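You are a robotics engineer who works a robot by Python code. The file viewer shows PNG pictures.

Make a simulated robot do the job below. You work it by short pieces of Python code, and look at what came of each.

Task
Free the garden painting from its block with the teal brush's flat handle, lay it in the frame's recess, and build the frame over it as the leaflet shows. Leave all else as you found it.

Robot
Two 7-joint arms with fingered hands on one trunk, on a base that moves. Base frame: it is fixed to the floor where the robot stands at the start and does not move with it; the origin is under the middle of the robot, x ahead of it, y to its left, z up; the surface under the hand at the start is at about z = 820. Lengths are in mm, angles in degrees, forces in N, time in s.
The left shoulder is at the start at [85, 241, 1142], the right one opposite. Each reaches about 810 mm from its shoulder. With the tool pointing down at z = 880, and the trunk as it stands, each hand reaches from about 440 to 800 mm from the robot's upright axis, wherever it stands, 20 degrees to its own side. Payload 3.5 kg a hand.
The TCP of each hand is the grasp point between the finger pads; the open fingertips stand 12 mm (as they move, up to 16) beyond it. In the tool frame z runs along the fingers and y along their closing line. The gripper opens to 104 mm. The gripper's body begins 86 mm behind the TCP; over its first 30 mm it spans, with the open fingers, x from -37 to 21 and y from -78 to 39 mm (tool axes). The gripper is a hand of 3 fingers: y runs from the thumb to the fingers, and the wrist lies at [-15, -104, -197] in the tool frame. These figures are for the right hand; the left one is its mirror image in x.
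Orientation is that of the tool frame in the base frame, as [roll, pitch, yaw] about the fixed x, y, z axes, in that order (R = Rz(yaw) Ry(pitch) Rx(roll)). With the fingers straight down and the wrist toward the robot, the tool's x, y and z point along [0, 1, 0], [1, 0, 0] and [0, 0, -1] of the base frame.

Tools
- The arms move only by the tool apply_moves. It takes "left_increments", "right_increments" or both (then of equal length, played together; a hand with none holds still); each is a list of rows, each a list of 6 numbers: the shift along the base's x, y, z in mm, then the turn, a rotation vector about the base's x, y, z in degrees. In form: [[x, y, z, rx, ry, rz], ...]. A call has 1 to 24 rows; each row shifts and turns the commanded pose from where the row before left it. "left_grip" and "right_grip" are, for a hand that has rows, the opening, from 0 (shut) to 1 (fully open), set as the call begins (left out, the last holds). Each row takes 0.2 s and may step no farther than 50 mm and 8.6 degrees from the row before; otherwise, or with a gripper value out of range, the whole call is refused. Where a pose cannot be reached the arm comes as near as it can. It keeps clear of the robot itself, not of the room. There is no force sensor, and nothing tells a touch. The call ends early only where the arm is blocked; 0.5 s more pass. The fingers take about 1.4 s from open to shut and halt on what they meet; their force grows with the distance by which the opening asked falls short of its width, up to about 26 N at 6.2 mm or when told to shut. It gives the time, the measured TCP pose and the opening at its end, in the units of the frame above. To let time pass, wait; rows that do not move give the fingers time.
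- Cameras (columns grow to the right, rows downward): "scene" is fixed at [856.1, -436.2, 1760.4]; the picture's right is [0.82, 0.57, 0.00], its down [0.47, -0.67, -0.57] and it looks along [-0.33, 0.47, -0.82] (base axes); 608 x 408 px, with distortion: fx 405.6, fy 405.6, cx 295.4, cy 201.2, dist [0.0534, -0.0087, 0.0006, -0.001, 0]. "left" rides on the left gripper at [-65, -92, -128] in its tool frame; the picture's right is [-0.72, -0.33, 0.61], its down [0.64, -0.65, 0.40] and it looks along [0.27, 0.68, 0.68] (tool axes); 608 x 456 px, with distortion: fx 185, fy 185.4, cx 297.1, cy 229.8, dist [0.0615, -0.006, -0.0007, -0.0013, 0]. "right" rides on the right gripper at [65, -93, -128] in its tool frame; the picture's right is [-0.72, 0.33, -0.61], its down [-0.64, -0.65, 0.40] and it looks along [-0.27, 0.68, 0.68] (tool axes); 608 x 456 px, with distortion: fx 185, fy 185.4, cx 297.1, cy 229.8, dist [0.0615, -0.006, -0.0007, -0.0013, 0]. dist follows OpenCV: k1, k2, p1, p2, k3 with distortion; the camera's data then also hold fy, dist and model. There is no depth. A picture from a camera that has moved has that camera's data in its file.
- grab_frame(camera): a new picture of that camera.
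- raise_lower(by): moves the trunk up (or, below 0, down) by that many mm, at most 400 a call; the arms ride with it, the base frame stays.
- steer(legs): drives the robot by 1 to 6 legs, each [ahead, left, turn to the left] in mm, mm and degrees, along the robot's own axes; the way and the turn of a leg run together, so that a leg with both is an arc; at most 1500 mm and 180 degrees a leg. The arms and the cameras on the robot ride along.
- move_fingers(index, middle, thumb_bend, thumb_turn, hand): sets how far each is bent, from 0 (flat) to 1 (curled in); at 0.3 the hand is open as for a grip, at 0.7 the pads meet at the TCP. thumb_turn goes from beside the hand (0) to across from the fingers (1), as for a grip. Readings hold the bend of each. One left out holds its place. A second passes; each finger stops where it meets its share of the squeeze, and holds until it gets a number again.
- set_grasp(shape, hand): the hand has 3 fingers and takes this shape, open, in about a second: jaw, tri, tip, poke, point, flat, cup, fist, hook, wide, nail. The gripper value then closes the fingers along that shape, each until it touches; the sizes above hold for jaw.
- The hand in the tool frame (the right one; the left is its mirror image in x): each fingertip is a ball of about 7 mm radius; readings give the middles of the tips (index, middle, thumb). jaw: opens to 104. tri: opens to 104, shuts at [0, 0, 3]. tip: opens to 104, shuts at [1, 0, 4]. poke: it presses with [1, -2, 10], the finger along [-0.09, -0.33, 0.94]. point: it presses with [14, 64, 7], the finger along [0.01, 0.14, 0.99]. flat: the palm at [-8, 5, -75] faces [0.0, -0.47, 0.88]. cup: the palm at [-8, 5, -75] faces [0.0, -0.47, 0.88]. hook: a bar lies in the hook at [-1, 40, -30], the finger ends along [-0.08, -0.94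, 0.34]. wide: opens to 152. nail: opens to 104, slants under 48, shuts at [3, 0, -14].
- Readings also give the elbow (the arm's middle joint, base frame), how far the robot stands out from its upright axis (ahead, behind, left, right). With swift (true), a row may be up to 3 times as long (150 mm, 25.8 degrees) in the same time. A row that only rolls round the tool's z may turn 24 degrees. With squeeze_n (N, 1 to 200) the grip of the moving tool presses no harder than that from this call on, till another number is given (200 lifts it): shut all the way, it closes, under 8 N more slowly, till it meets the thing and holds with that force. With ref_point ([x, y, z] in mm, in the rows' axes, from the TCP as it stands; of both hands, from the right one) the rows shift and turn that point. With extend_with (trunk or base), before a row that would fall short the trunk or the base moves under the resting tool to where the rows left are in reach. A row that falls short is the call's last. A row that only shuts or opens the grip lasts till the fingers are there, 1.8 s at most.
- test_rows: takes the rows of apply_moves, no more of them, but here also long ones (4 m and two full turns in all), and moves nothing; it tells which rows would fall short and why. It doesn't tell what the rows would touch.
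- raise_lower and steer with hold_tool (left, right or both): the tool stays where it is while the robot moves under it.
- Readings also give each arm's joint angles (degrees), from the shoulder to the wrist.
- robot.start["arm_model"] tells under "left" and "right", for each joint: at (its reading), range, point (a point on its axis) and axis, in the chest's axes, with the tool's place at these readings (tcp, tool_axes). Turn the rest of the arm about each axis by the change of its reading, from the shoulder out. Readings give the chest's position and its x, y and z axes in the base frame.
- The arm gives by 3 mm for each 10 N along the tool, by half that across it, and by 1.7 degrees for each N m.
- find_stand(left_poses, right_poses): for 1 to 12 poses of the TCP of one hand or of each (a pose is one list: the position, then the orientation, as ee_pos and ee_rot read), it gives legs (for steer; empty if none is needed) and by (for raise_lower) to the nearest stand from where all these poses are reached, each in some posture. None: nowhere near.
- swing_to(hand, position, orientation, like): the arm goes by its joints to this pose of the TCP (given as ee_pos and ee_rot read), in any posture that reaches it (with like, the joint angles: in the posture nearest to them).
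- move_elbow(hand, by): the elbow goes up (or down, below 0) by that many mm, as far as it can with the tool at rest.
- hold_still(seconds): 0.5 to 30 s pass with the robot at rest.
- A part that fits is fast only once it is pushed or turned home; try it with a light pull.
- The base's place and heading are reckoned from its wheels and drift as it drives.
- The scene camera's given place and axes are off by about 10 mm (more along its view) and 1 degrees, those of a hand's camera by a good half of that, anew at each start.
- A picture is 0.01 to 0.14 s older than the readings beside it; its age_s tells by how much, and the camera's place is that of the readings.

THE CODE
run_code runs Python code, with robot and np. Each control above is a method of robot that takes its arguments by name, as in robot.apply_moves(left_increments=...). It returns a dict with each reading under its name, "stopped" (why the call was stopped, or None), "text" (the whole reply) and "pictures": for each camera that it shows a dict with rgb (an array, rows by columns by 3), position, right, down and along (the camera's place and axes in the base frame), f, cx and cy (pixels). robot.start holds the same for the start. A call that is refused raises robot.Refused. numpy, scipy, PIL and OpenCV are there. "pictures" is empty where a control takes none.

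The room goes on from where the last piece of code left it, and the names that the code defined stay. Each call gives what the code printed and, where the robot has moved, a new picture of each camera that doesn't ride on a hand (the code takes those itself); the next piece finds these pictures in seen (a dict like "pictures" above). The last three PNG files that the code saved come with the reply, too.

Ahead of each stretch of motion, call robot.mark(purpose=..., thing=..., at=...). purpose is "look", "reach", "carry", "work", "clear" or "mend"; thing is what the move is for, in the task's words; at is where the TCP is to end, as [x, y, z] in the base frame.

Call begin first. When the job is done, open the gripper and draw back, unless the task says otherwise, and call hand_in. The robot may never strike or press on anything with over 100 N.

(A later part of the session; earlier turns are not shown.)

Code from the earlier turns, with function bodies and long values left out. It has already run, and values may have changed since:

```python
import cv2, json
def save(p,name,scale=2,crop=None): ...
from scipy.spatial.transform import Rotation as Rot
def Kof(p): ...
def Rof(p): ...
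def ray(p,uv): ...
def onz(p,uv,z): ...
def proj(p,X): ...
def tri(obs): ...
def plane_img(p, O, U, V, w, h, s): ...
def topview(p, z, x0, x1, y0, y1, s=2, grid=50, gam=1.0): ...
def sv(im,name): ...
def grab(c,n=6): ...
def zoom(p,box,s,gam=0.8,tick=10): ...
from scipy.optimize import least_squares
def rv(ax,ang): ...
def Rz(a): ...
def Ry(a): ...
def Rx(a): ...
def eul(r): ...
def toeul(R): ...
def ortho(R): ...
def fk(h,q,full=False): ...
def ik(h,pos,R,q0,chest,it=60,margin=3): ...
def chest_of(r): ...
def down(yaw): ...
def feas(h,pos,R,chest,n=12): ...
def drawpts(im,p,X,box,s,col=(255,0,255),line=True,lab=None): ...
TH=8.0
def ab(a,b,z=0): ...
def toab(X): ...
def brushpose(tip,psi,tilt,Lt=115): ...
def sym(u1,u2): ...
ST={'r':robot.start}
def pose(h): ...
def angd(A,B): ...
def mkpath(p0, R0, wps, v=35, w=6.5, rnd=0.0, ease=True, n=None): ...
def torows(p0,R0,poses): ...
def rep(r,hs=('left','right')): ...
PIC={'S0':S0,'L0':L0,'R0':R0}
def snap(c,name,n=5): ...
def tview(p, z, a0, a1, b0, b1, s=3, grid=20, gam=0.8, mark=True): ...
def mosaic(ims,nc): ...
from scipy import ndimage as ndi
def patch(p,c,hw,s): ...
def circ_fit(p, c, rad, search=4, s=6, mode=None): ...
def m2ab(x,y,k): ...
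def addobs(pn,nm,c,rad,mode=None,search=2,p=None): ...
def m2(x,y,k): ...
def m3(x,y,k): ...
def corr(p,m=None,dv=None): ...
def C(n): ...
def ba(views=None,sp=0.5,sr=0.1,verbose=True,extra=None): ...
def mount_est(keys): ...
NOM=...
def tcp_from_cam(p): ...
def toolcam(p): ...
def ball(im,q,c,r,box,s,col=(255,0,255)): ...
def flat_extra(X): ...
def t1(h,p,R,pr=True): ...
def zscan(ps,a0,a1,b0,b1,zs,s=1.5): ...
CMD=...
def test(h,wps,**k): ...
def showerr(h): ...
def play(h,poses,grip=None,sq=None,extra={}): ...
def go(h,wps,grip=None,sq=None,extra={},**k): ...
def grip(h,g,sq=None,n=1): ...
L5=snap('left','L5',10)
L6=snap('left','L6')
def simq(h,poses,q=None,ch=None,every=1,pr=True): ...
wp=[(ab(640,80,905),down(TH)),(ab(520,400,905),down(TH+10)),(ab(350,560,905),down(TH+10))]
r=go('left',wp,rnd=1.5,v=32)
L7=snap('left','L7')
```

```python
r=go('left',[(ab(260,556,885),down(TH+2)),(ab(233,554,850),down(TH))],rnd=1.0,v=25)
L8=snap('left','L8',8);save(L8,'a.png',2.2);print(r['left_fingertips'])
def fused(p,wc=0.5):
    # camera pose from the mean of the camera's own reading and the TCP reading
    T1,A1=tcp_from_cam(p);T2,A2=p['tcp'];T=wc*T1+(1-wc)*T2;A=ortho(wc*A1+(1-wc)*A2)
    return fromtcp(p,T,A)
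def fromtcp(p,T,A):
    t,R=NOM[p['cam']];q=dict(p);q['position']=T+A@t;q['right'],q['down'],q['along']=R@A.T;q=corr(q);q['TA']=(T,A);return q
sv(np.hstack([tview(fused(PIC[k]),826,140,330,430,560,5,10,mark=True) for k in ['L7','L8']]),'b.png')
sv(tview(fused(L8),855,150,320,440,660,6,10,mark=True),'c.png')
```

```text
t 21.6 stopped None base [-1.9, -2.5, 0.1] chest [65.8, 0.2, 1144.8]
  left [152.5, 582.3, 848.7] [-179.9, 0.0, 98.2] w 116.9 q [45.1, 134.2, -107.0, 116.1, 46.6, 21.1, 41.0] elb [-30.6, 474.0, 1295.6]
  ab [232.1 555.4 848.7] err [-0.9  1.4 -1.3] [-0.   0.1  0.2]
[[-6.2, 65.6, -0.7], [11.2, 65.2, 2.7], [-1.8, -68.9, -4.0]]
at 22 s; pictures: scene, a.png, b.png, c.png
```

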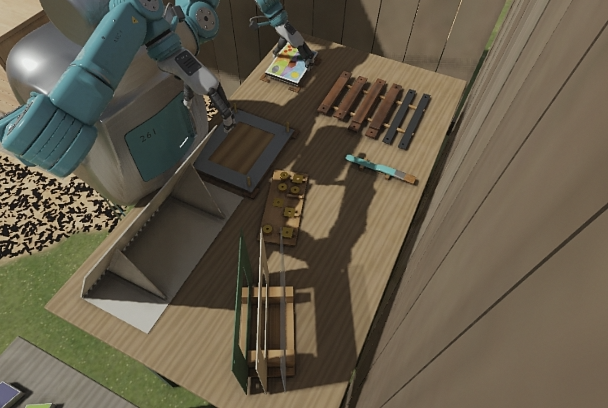

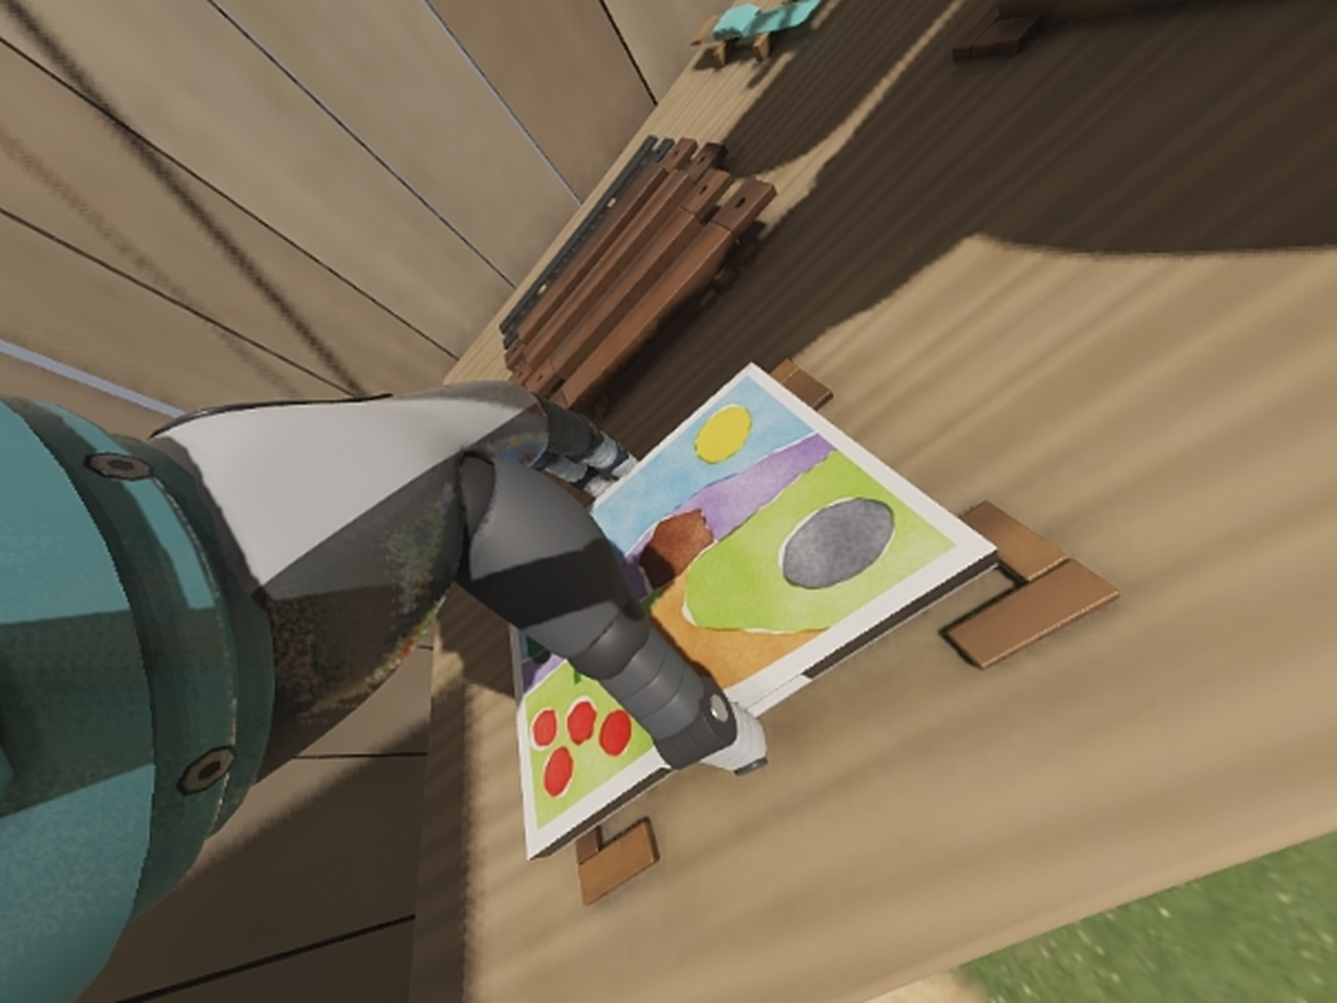

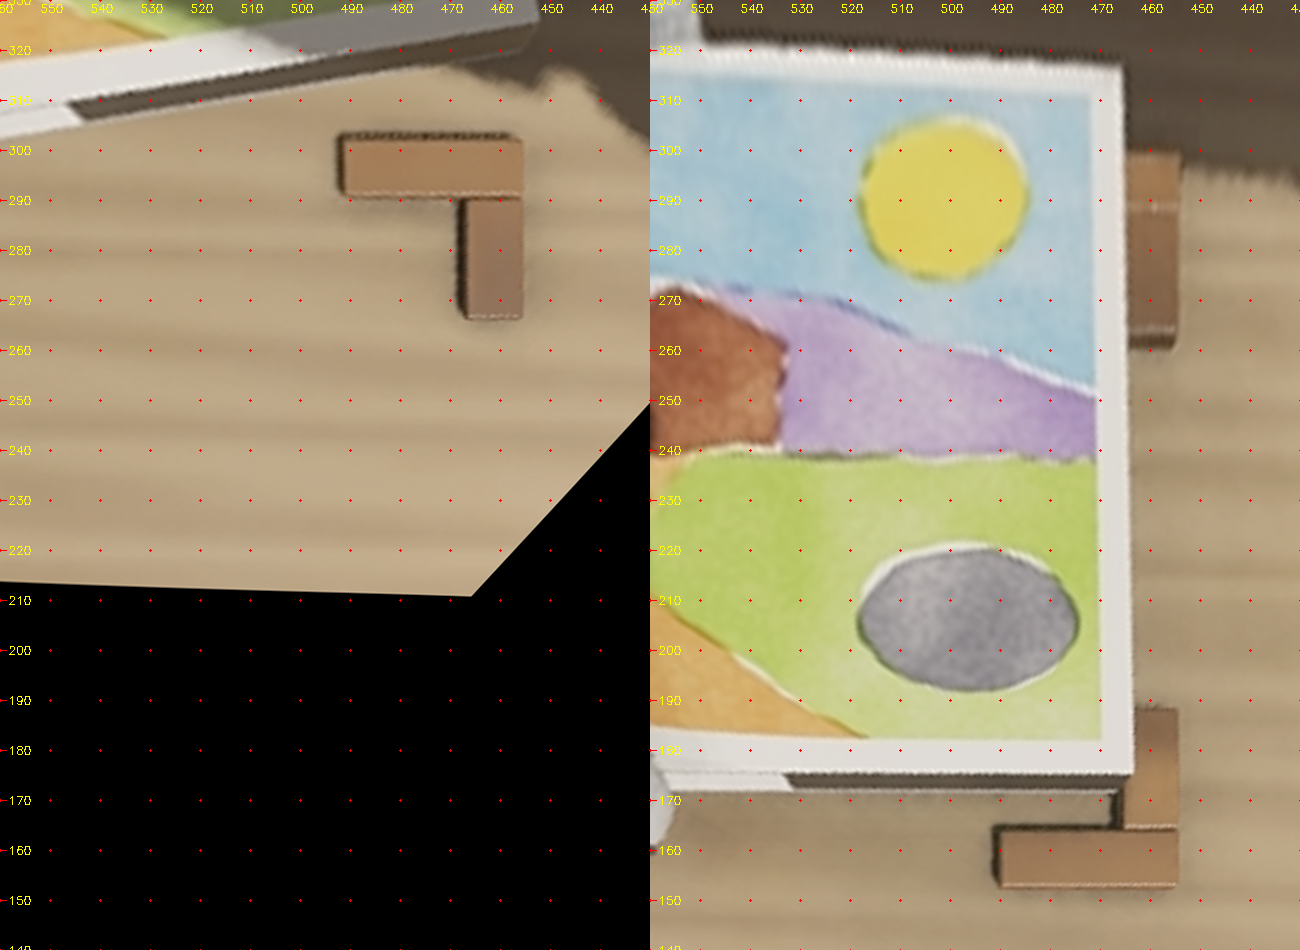

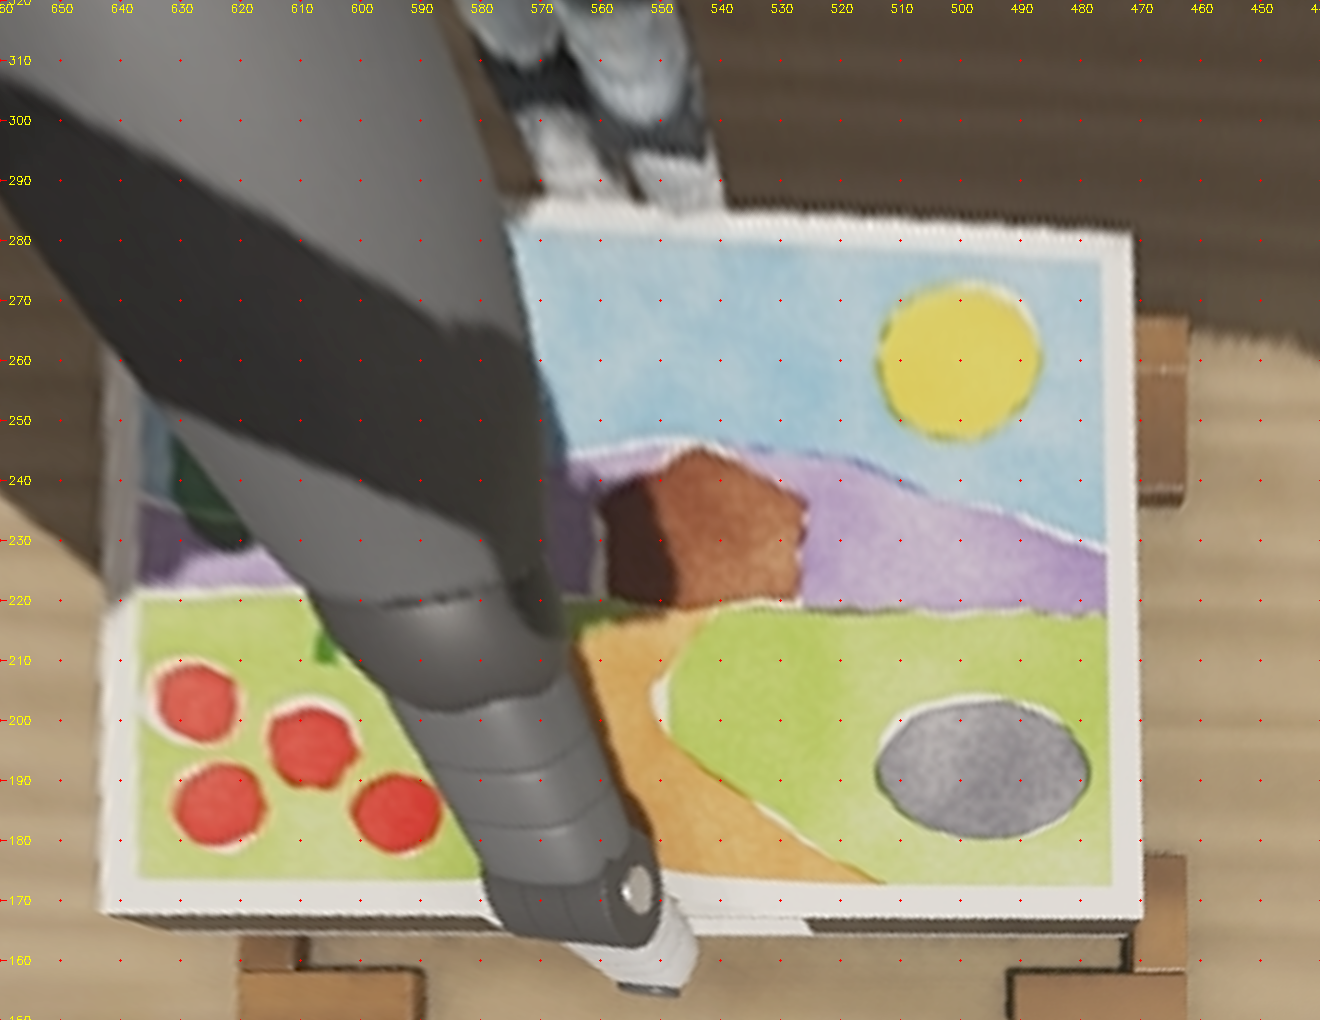

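```python
def edge_pts(q,segs,T,A,step=4,srch=3.0,minmag=0.03,sig=0.6):
    # segs: list of (P0,P1) in object axes. returns object points, measured uv, image normals
    f=np.log(q['rgb'].astype(np.float32)+12);f=ndi.gaussian_filter(f,(sig,sig,0))
    Xs=[];Us=[];Ns=[];Is=[];ts=np.arange(-srch-0.5,srch+0.51,0.1)
    for si,sg in enumerate(segs):
        P0,P1=np.array(sg[0],float),np.array(sg[1],float);Ln=np.linalg.norm(P1-P0);n=max(2,int(Ln/step));d=(P1-P0)/Ln
        X=P0+np.outer((np.arange(n)+.5)/n,P1-P0);u=proj(q,X@A.T+T);u2=proj(q,(X+0.5*d)@A.T+T)
        for x,a,b in zip(X,u,u2):
            if not(3<a[0]<q['rgb'].shape[1]-4 and 3<a[1]<q['rgb'].shape[0]-4): continue
            t=(b-a)/np.linalg.norm(b-a);nn=np.array([-t[1],t[0]])
            pr=np.mean([[ndi.map_coordinates(f[...,k],(a+o*t+np.outer(ts,nn)).T[::-1],order=1) for k in range(3)] for o in (-0.7,0,0.7)],0)
            pr=np.exp(pr);g=(pr[:,10:]-pr[:,:-10])/pr.mean();m=np.sqrt((g**2).mean(0));tt=ts[5:-5]
            if len(sg)>2 and sg[2] is not None: m=np.maximum(np.array(sg[2])@g,0) if np.ndim(sg[2]) else np.maximum(sg[2]*g.mean(0),0)
            i=int((m*np.exp(-(tt/(1.5*srch))**2)).argmax())
            if m[i]<minmag or i==0 or i==len(m)-1: continue
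            w=np.maximum(m-0.6*m[i],0)*(np.abs(tt-tt[i])<1.2);Xs.append(x);Us.append(a+nn*(w@tt/w.sum()));Ns.append(nn);Is.append(si)
    return np.array(Xs),np.array(Us),np.array(Ns),np.array(Is)
def fitpose(q,segs,T,A,prior=(20,20,20,10,10,10),srch=(4,2,1.5),step=4,pts=None,pr=True,minmag=0.03):
    # prior: sd of shift (table axes a,b,z) and turn
    T0,A0=np.array(T,float),A;x=np.zeros(6)
    def ps(x): return T0+ab(*x[:3]),Rot.from_rotvec(np.radians(ab(*x[3:]))).as_matrix()@A0
    for s in srch:
        X,U_,N,I=edge_pts(q,segs,*ps(x),step,s,minmag)
        def res(x):
            T,A=ps(x);o=[((proj(q,X@A.T+T)-U_)*N).sum(1)/0.3,x/np.array(prior)]
            if pts: o.append(np.concatenate([(proj(q,A@np.array(a,float)+T)[0]-b)/0.2 for a,b in pts]))
            return np.concatenate(o)
        so=least_squares(res,x,loss='cauchy',f_scale=1.0);x=so.x
    T,A=ps(x);e=res(x)[:len(X)]*0.3
    if pr: print('fit',np.round(toab(T),2),'rpy',np.round(toeul(Rz(-TH)@A),2),'n',len(X),'med',np.round(np.median(np.abs(e)),2),'sd',np.round(np.sqrt(np.diag(np.linalg.inv(so.jac.T@so.jac))),2),'seg',[round(float(np.median(e[I==i])),2) for i in sorted(set(I))])
    return T,A
def showsegs(q,items,box,s,gam=0.8):
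    im=zoom(q,box,s,gam,20)
    for segs,T,A in items:
        for sg in segs:
            P0,P1=np.array(sg[0],float),np.array(sg[1],float);n=max(3,int(np.linalg.norm(P1-P0)/2.5))
            for w in (proj(q,np.linspace(P0,P1,n)@A.T+T)-box[:2])*s: cv2.circle(im,(int(round(w[0])),int(round(w[1]))),1,(255,0,255),-1)
    return im
def rect(hu,hv,z=0,u0=0,v0=0): return [((u0-hu,v0-hv,z),(u0-hu,v0+hv,z)),((u0+hu,v0-hv,z),(u0+hu,v0+hv,z)),((u0-hu,v0-hv,z),(u0+hu,v0-hv,z)),((u0-hu,v0+hv,z),(u0+hu,v0+hv,z))]
def sheetsegs(hu=62.5,hv=87.5,far=10,left=-5,gap=True):
    o=[]
    for u,v in [(hu,hv),(hu-6,hv-6)]:
        o+=[((-u,-v,0),(-u,-30,0)),((-u,30,0),(-u,v,0)),((u,-v,0),(u,far,0)),((-u,-v,0),(u,-v,0)),((-u,v,0),(left,v,0))]
    return o
q8=fused(L8)
Tb,Ab=fitpose(q8,sheetsegs(),ab(229,557,852),Rz(TH)@Ry(2),srch=(6,3,2,1.5))
def Lsegs(su,sv_,iu=63.5,iv=88.5,w=12,ln=24):
    P_=[(iu+w,iv+w),(iu+w,iv-ln),(iu,iv-ln),(iu,iv),(iu-ln,iv),(iu-ln,iv+w),(iu+w,iv+w)]
    P_=[(su*a,sv_*b,0) for a,b in P_];return list(zip(P_[:-1],P_[1:]))
js=Lsegs(-1,-1)[:4]+Lsegs(-1,-1)[4:]+Lsegs(-1,1)[:3]+Lsegs(1,-1)[4:]
Tj,Aj=fitpose(q8,js,ab(227,554.5,826),Rz(TH),prior=(10,10,3,.05,.05,.3),step=2.5,srch=(3,2,1.5))
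sv(showsegs(q8,[(sheetsegs(),Tb,Ab),(js,Tj,Aj)],np.array((220,150,520,420)),5),'a.png')
print(toab(q8['TA'][0]))
```

```text
fit [231.28 555.26 849.68] rpy [4.19 0.23 0.94] n 180 med 0.22 sd [0.09 0.12 0.12 0.23 0.15 0.07] seg [-0.12, -0.15, 0.22, 0.16, -0.22, 0.2, 0.27, -0.37, -0.35, 0.23]
fit [228.22 554.5  825.11] rpy [-0.01 -0.46  0.21] n 84 med 0.09 sd [0.08 0.12 0.46 0.05 0.22 0.02] seg [0.04, 0.03, 1.11, -1.25, 0.68, -0.06, 0.0, 0.05, -1.35, -0.03]
[232.06231055 555.08051213 849.04300678]
at 22 s; pictures: a.png
```

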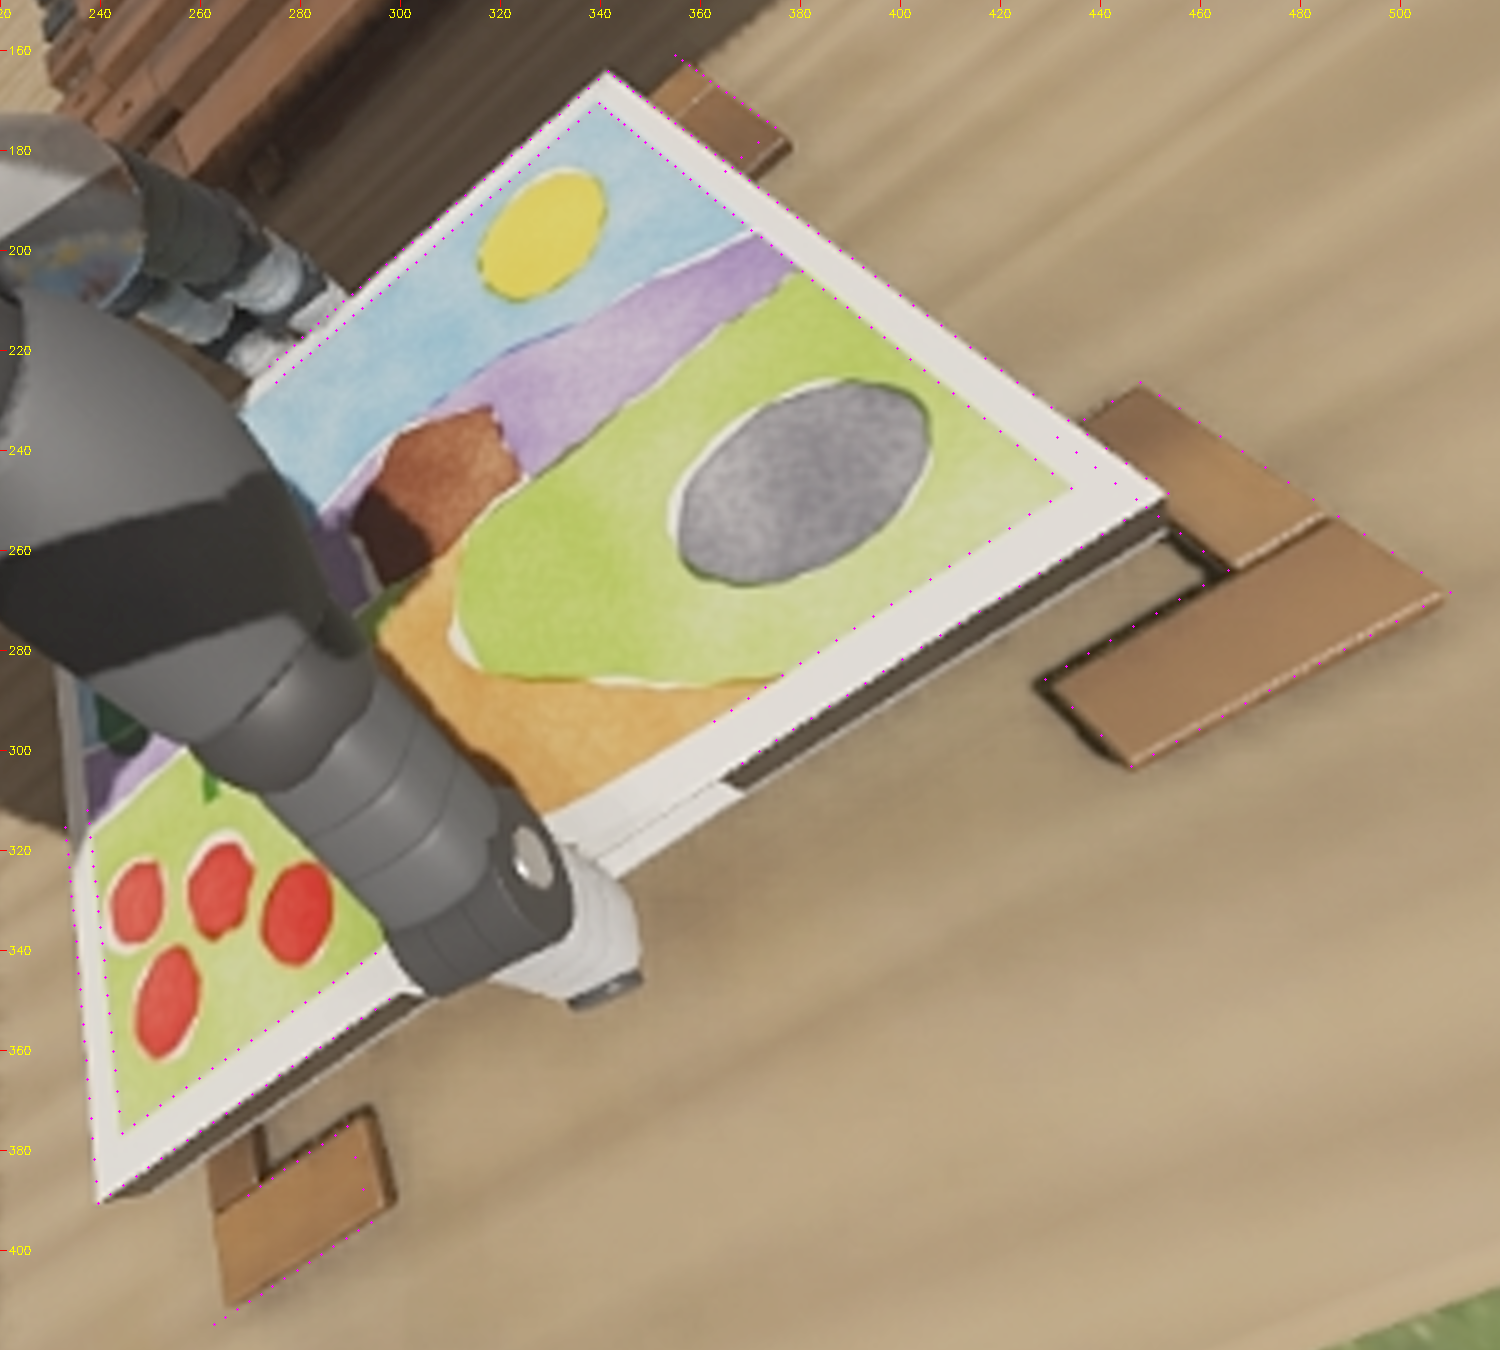

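```python
q7=fused(L7)
def reg(n):  # corner picks in rectified views
    pass
for z in [823.5,824.5]:
    sv(mosaic([tview(q8,z,145,195,445,500,9,5,mark=False),tview(q8,z,145,195,610,665,9,5,mark=False),tview(q8,z,258,308,445,500,9,5,mark=False),tview(q7,z,258,308,445,500,9,5,mark=False),tview(q7,z,258,308,610,665,9,5,mark=False)],3),'a.png' if z<824 else 'b.png')
print(toab(q7['position']),toab(q8['position']))
```

```text
[ 259.18389759  485.07272289 1031.96972683] [131.81692904 495.49819692 976.75756909]
at 22 s; pictures: a.png, b.png
```

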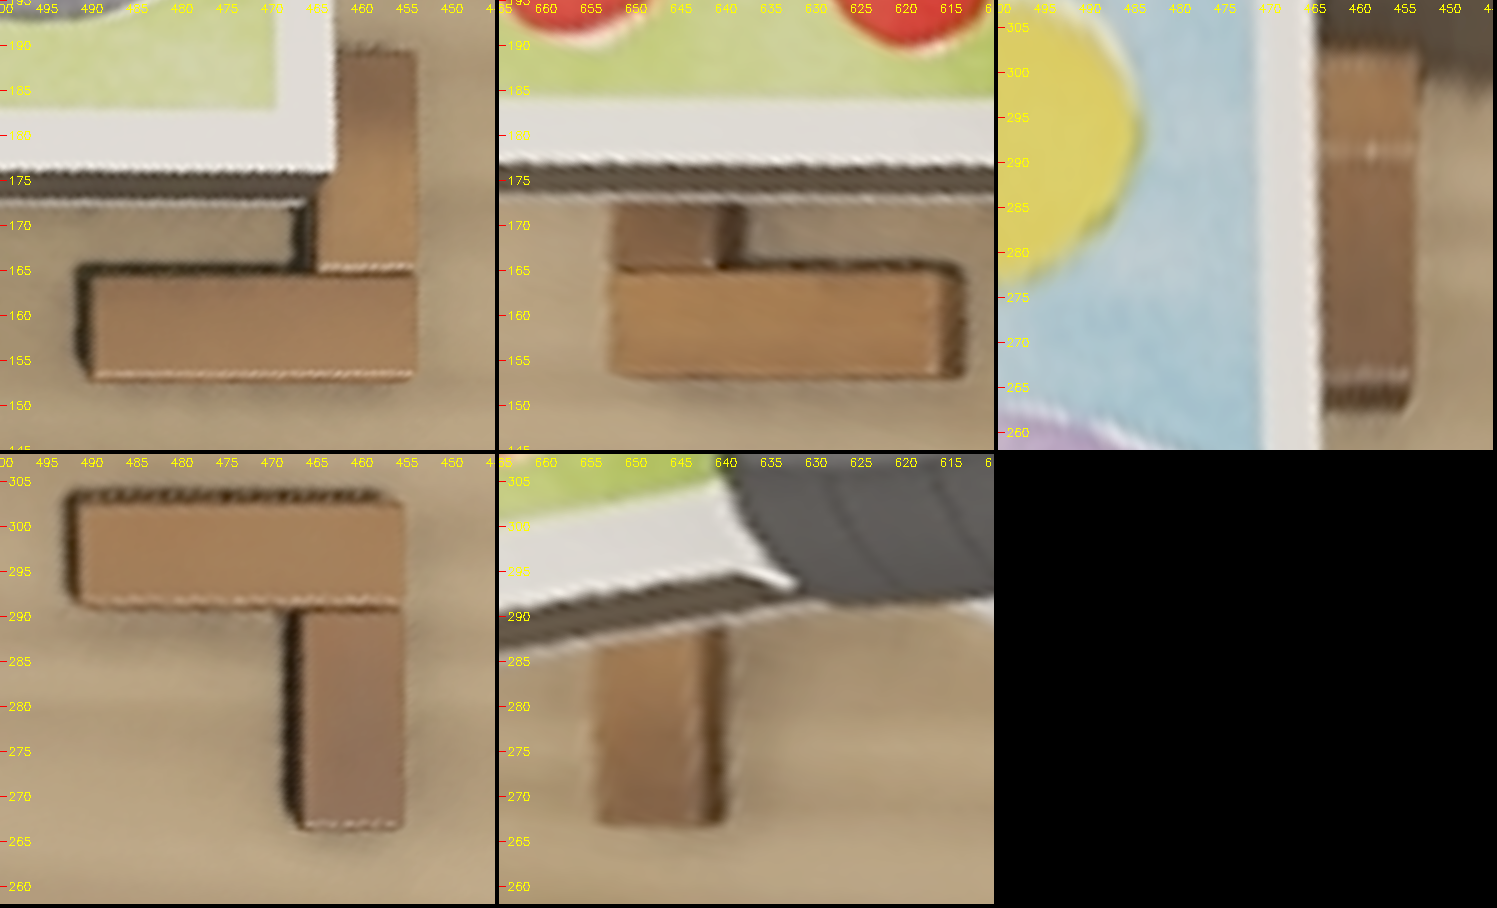

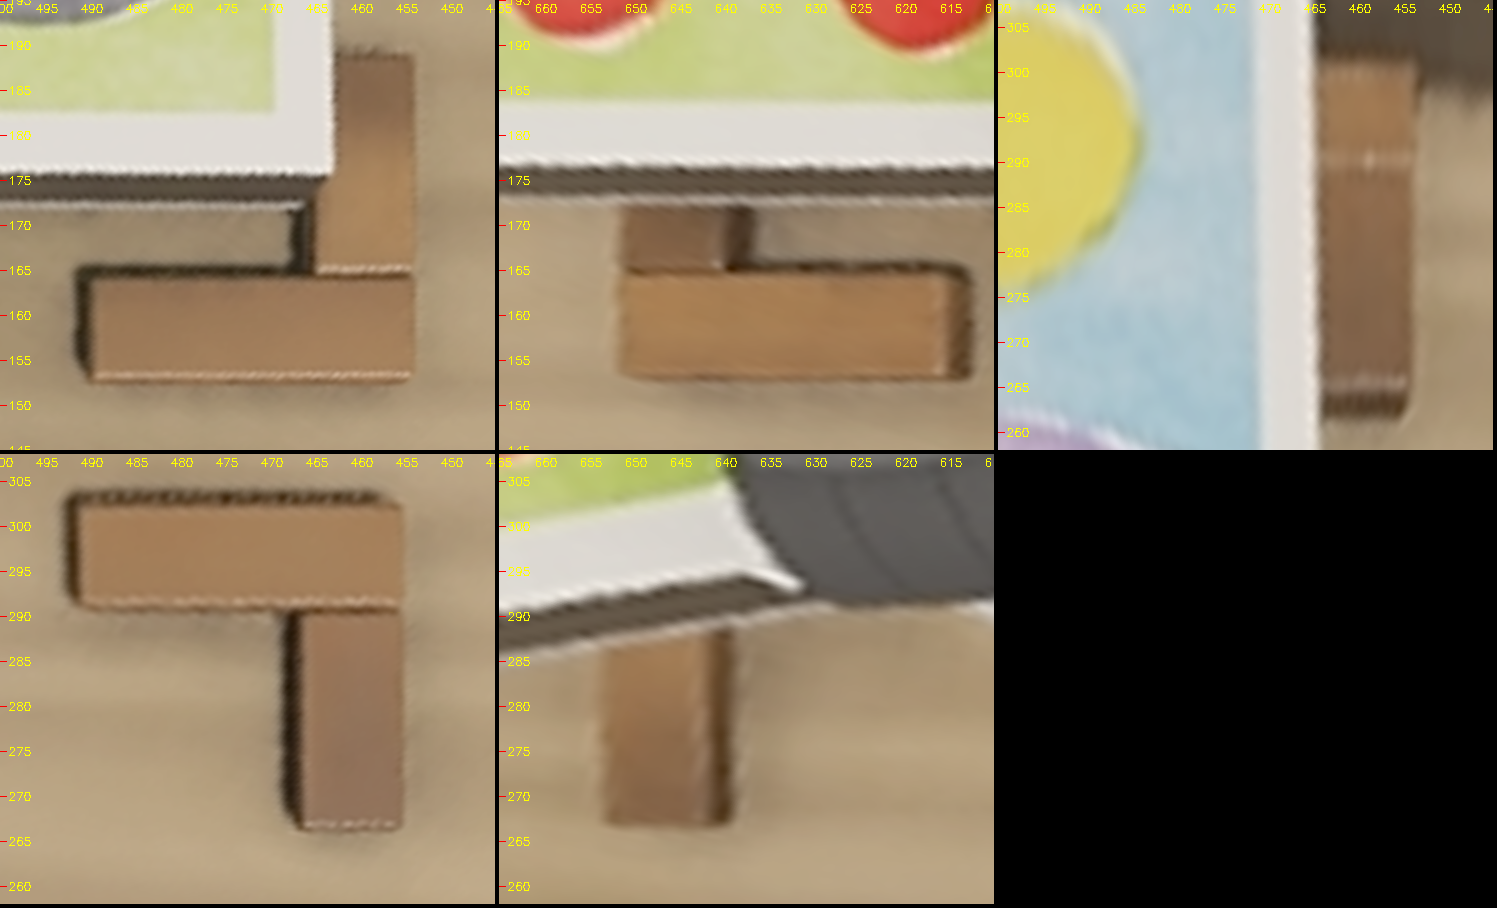

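```python
def carry_to(h,Tob,Aob,Tt,At):
    # hand command that takes an object seen at (Tob,Aob) to (Tt,At)
    p,R=CMD[h];D=At@Aob.T;return Tt+D@(p-Tob),ortho(D@R)
JIG=(ab(228.0,553.2,832.4),Rz(TH-0.13))
w=carry_to('left',Tb,Ab,JIG[0]+[0,0,7],JIG[1])
Dm=w[1]@CMD['left'][1].T
r=go('left',[w],v=5,w=1.5)
L9=snap('left','L9',8);q9=fused(L9)
Tb,Ab=fitpose(q9,sheetsegs(),JIG[0]+[0,0,7],JIG[1],srch=(4,3,2,1.5))
def jigview(q,z=823.5): return mosaic([tview(q,z,145,195,445,500,9,5,mark=False),tview(q,z,145,195,610,665,9,5,mark=False),tview(q,z,258,308,445,500,9,5,mark=False)],3)
sv(jigview(q9),'a.png');save(L9,'b.png',2)
```

```text
t 22.8 stopped None base [-1.9, -2.5, 0.1] chest [65.9, 0.2, 1144.7]
  left [150.5, 578.4, 839.0] [179.8, 3.9, 97.2] w 116.9 q [42.5, 130.9, -108.2, 112.3, 45.3, 27.4, 44.1] elb [-17.9, 489.2, 1286.3]
  ab [229.5 551.8 839. ] err [-0.2 -0.1 -0.8] [0.28 0.09 0.27]
fit [228.7  551.92 840.49] rpy [ 0.05  0.27 -0.27] n 183 med 0.16 sd [0.08 0.11 0.1  0.2  0.14 0.07] seg [-0.09, -0.18, 0.1, 0.1, -0.03, 0.36, 0.55, -0.3, -0.16, 0.05]
at 23 s; pictures: scene, a.png, b.png
```

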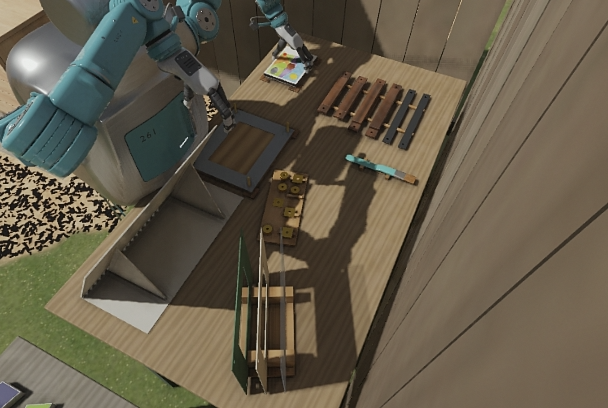

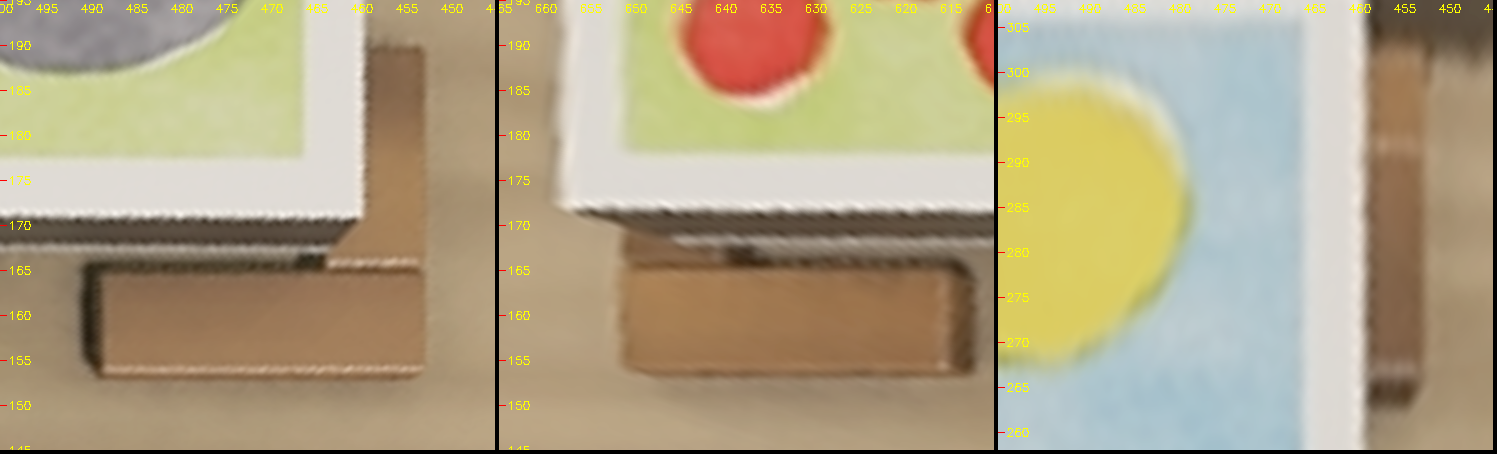

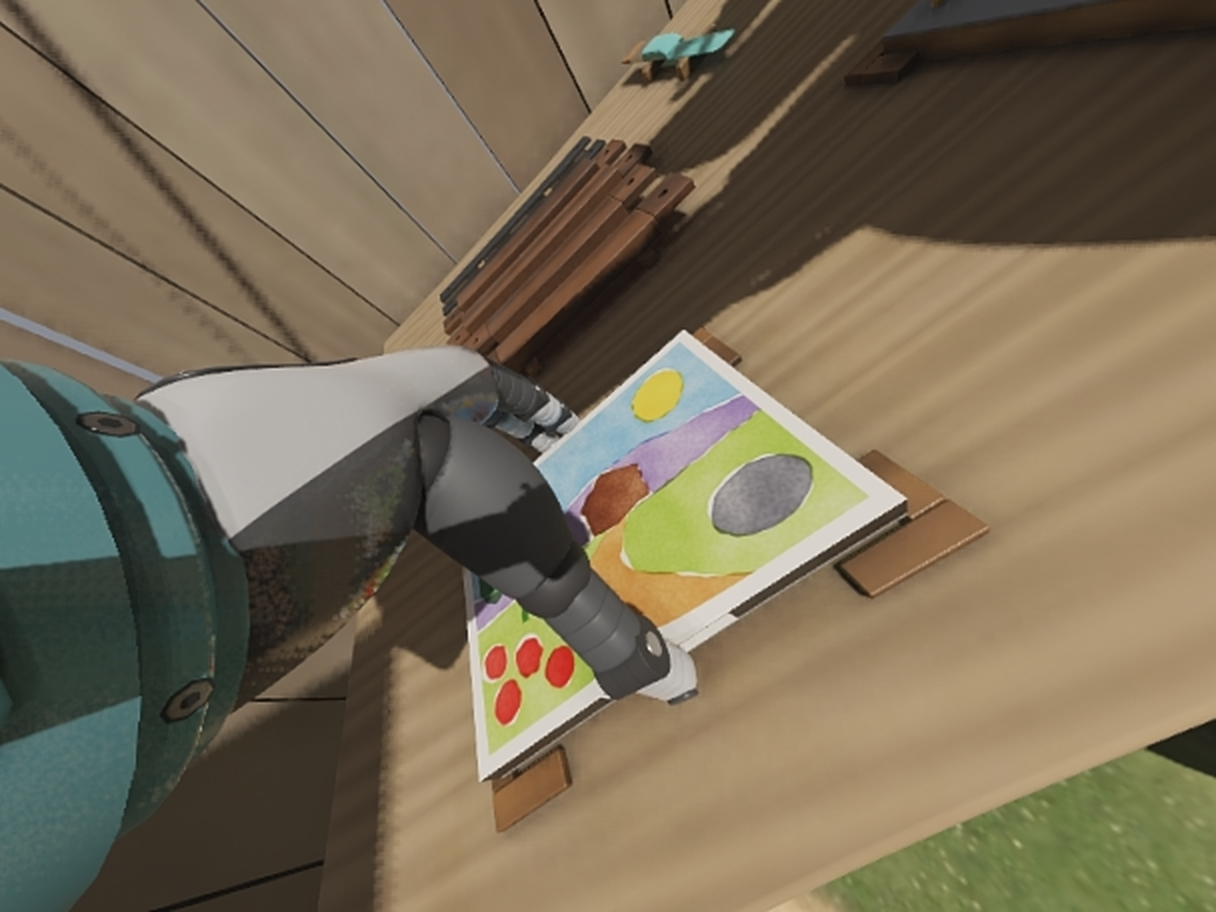

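```python
p,R=CMD['left']
r=go('left',[(p+ab(-0.2,0.3,-9),R)],v=2.5,ease=False)
L10=snap('left','L10',8);q=fused(L10)
Tb,Ab=fitpose(q,sheetsegs(),JIG[0],JIG[1],srch=(5,3,2,1.5))
sv(jigview(q),'a.png');print(r['left_fingertips'])
```

```text
t 24.0 stopped None base [-1.9, -2.5, 0.1] chest [65.8, -0.1, 1144.8]
  left [150.4, 579.5, 830.9] [179.8, 3.9, 97.2] w 116.9 q [43.9, 129.8, -109.3, 111.6, 45.8, 26.8, 43.0] elb [-17.4, 486.8, 1280.0]
  ab [229.6 552.9 830.9] err [0.1 0.7 0.1] [0.28 0.09 0.27]
fit [228.71 553.32 832.91] rpy [-0.41  0.38 -0.17] n 181 med 0.12 sd [0.09 0.1  0.12 0.18 0.15 0.06] seg [-0.09, -0.16, 0.23, 0.06, -0.13, 0.33, 0.19, -0.29, -0.08, 0.28]
[[-6.2, 65.6, -0.7], [11.2, 65.2, 2.7], [-1.8, -68.9, -4.0]]
at 24 s; pictures: scene, a.png
```

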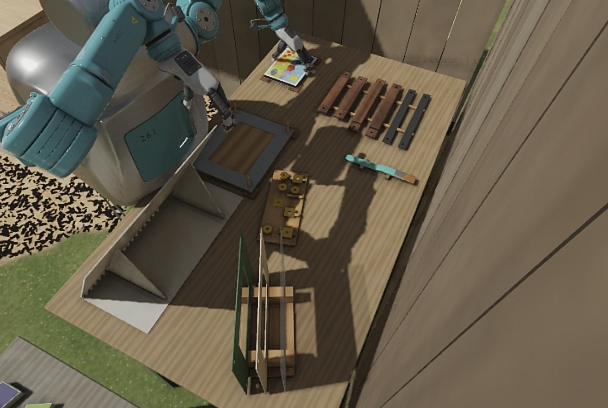

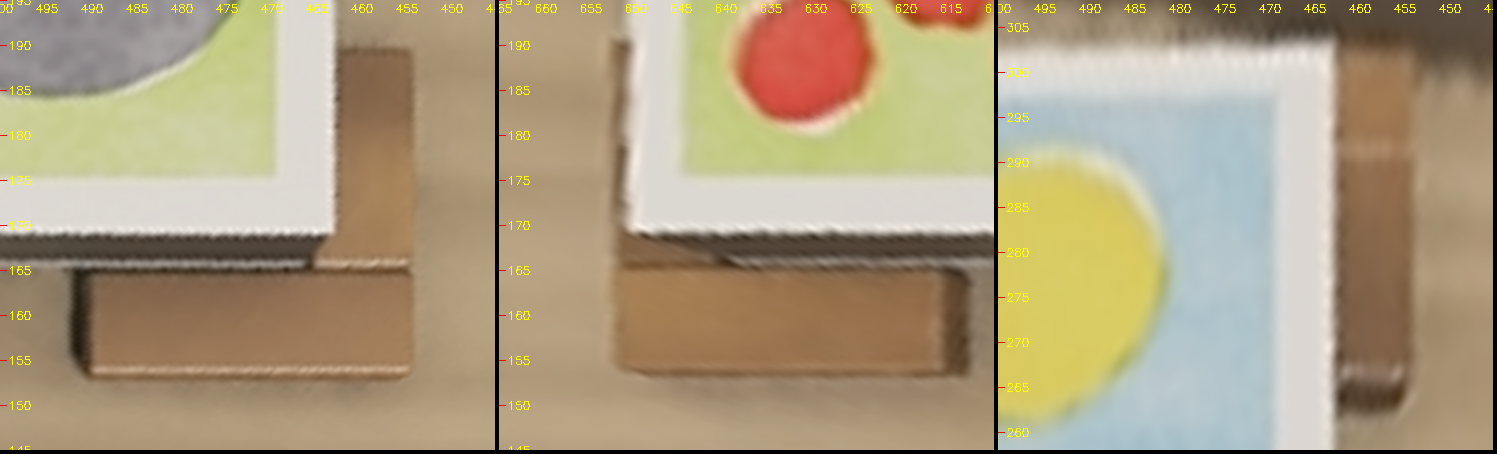

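```python
robot.mark(purpose='clear',thing='block with the garden painting',at=ab(240,550,900).round().tolist())
r=grip('left',0.97)
p,R=CMD['left']
r=go('left',[(p+ab(0,0,30),R),(ab(270,540,915),down(TH-10))],v=25,rnd=0.8)
L11=snap('left','L11',8);q=fused(L11);save(L11,'a.png',2)
Tb,Ab=fitpose(q,sheetsegs(left=-40),JIG[0],JIG[1],srch=(4,3,2,1.5))
pgb,Rgb=brushpose((569,253.2,880),180,14)
wp=[(ab(500,420,930),down(TH-45)@Ry(7)),(pgb,Rgb)]
test('left',wp,rnd=2)
o=simq('left',mkpath(*CMD['left'],wp,rnd=2),every=3)
```

```text
t 25.0 stopped None base [-1.9, -2.5, 0.1] chest [65.8, 0.0, 1144.8]
  left [150.3, 577.7, 831.4] [179.8, 3.9, 97.2] w 147.4 q [44.0, 129.7, -109.5, 111.6, 45.8, 26.7, 42.9] elb [-18.2, 488.3, 1276.2]
  ab [229.2 551.2 831.4] err [-0.3 -1.1  0.6] [0.28 0.09 0.27]
  tips [[-5.7, 80.4, -11.3], [11.4, 81.1, -11.3], [-0.1, -81.3, -12.9]] bend [0.16, 0.17, 0.0, 1.0]
t 26.6 stopped None base [-1.9, -2.5, 0.1] chest [63.2, 0.1, 1145.9]
  left [192.0, 573.7, 914.1] [-179.8, 0.0, 88.3] w 148.4 q [29.8, 140.3, -91.4, 117.0, 38.2, 30.4, 53.0] elb [12.4, 454.7, 1345.4]
  ab [270.  541.4 914.1] err [-0.   1.4 -0.9] [0.03 0.2  0.3 ]
fit [228.83 553.8  830.74] rpy [ 0.32 -0.58 -0.07] n 166 med 0.13 sd [0.04 0.1  0.17 0.36 0.32 0.04] seg [-0.08, -0.17, 0.14, 0.03, -0.11, 0.67, 0.57, -0.5, -0.05, 0.25]
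17 every row is in reach
0 [283. 533. 916.] [ 29 140 -88 118  38  29  53] 0.0 elb [  80.  450. 1344.]
3 [366. 490. 921.] [ 20 136 -68 118  35  25  57] 0.0 elb [ 126.  455. 1342.]
6 [453. 444. 926.] [  3 134 -45 111  31  25  62] 0.0 elb [ 191.  449. 1334.]
9 [533. 389. 920.] [-16 134 -22  99  26  30  63] 0.0 elb [ 261.  432. 1311.]
12 [605. 325. 901.] [-38 139  -2  82  23  39  60] 0.0 elb [ 330.  398. 1271.]
15 [673. 263. 883.] [-61 144  24  54   7  54  64] 0.0 elb [ 383.  359. 1196.]
16 [684. 253. 880.] [-63 144  28  53   3  53  64] 0.035 elb [ 385.  357. 1190.]
at 27 s; pictures: scene, a.png
```

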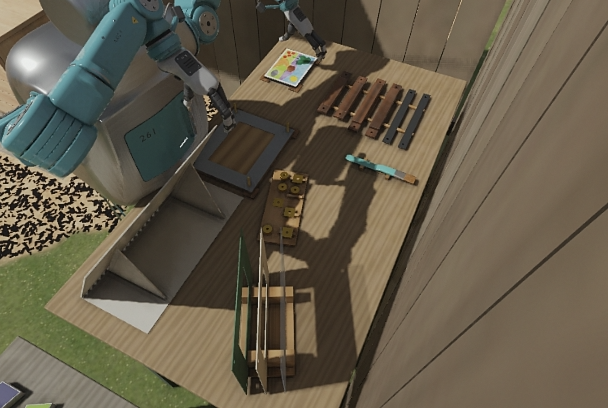

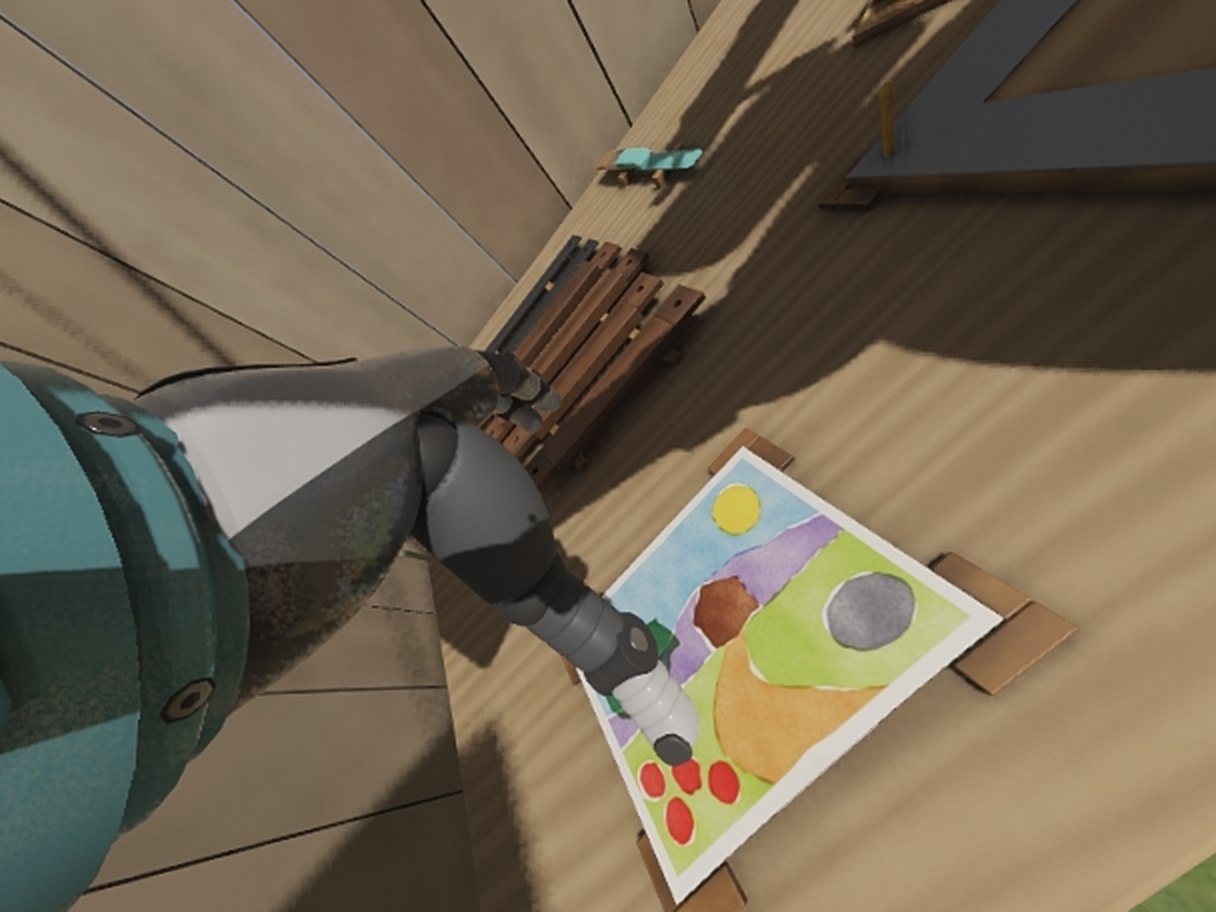

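```python
robot.mark(purpose='reach',thing='teal brush',at=ab(683,253,838).round().tolist())
r=robot.set_grasp(shape='jaw',hand='left');ST['r']=r
pgb,Rgb=brushpose((569,253.2,865),180,14)
wp=[(ab(500,420,930),down(TH-45)@Ry(7)),(pgb+ab(-10,10,25),Rgb),(pgb,Rgb)]
r=go('left',wp,rnd=1.5,grip=0.38)
print(r['left_fingertips'])
L12=snap('left','L12',8);q=fused(L12);save(L12,'a.png',2)
sv(np.hstack([tview(q,831,550,790,215,290,5.5,10,mark=True),tview(q,839.3,550,790,215,290,5.5,10,mark=True)]),'b.png')
```

```text
t 31.5 stopped None base [-1.9, -2.5, 0.1] chest [63.1, 0.1, 1146.3]
  left [642.4, 345.3, 864.1] [179.9, -14.1, 8.1] w 39.7 q [-66.8, 147.4, 23.7, 46.8, 11.1, 56.7, 60.4] elb [344.2, 392.9, 1176.8]
  ab [684.2 252.5 864.1] err [ 0.2 -0.7 -0.9] [-0.1  -0.1   0.08]
[[-5.8, 26.6, 3.9], [10.5, 27.2, 4.1], [0.1, -27.8, 2.9]]
at 32 s; pictures: scene, a.png, b.png
```

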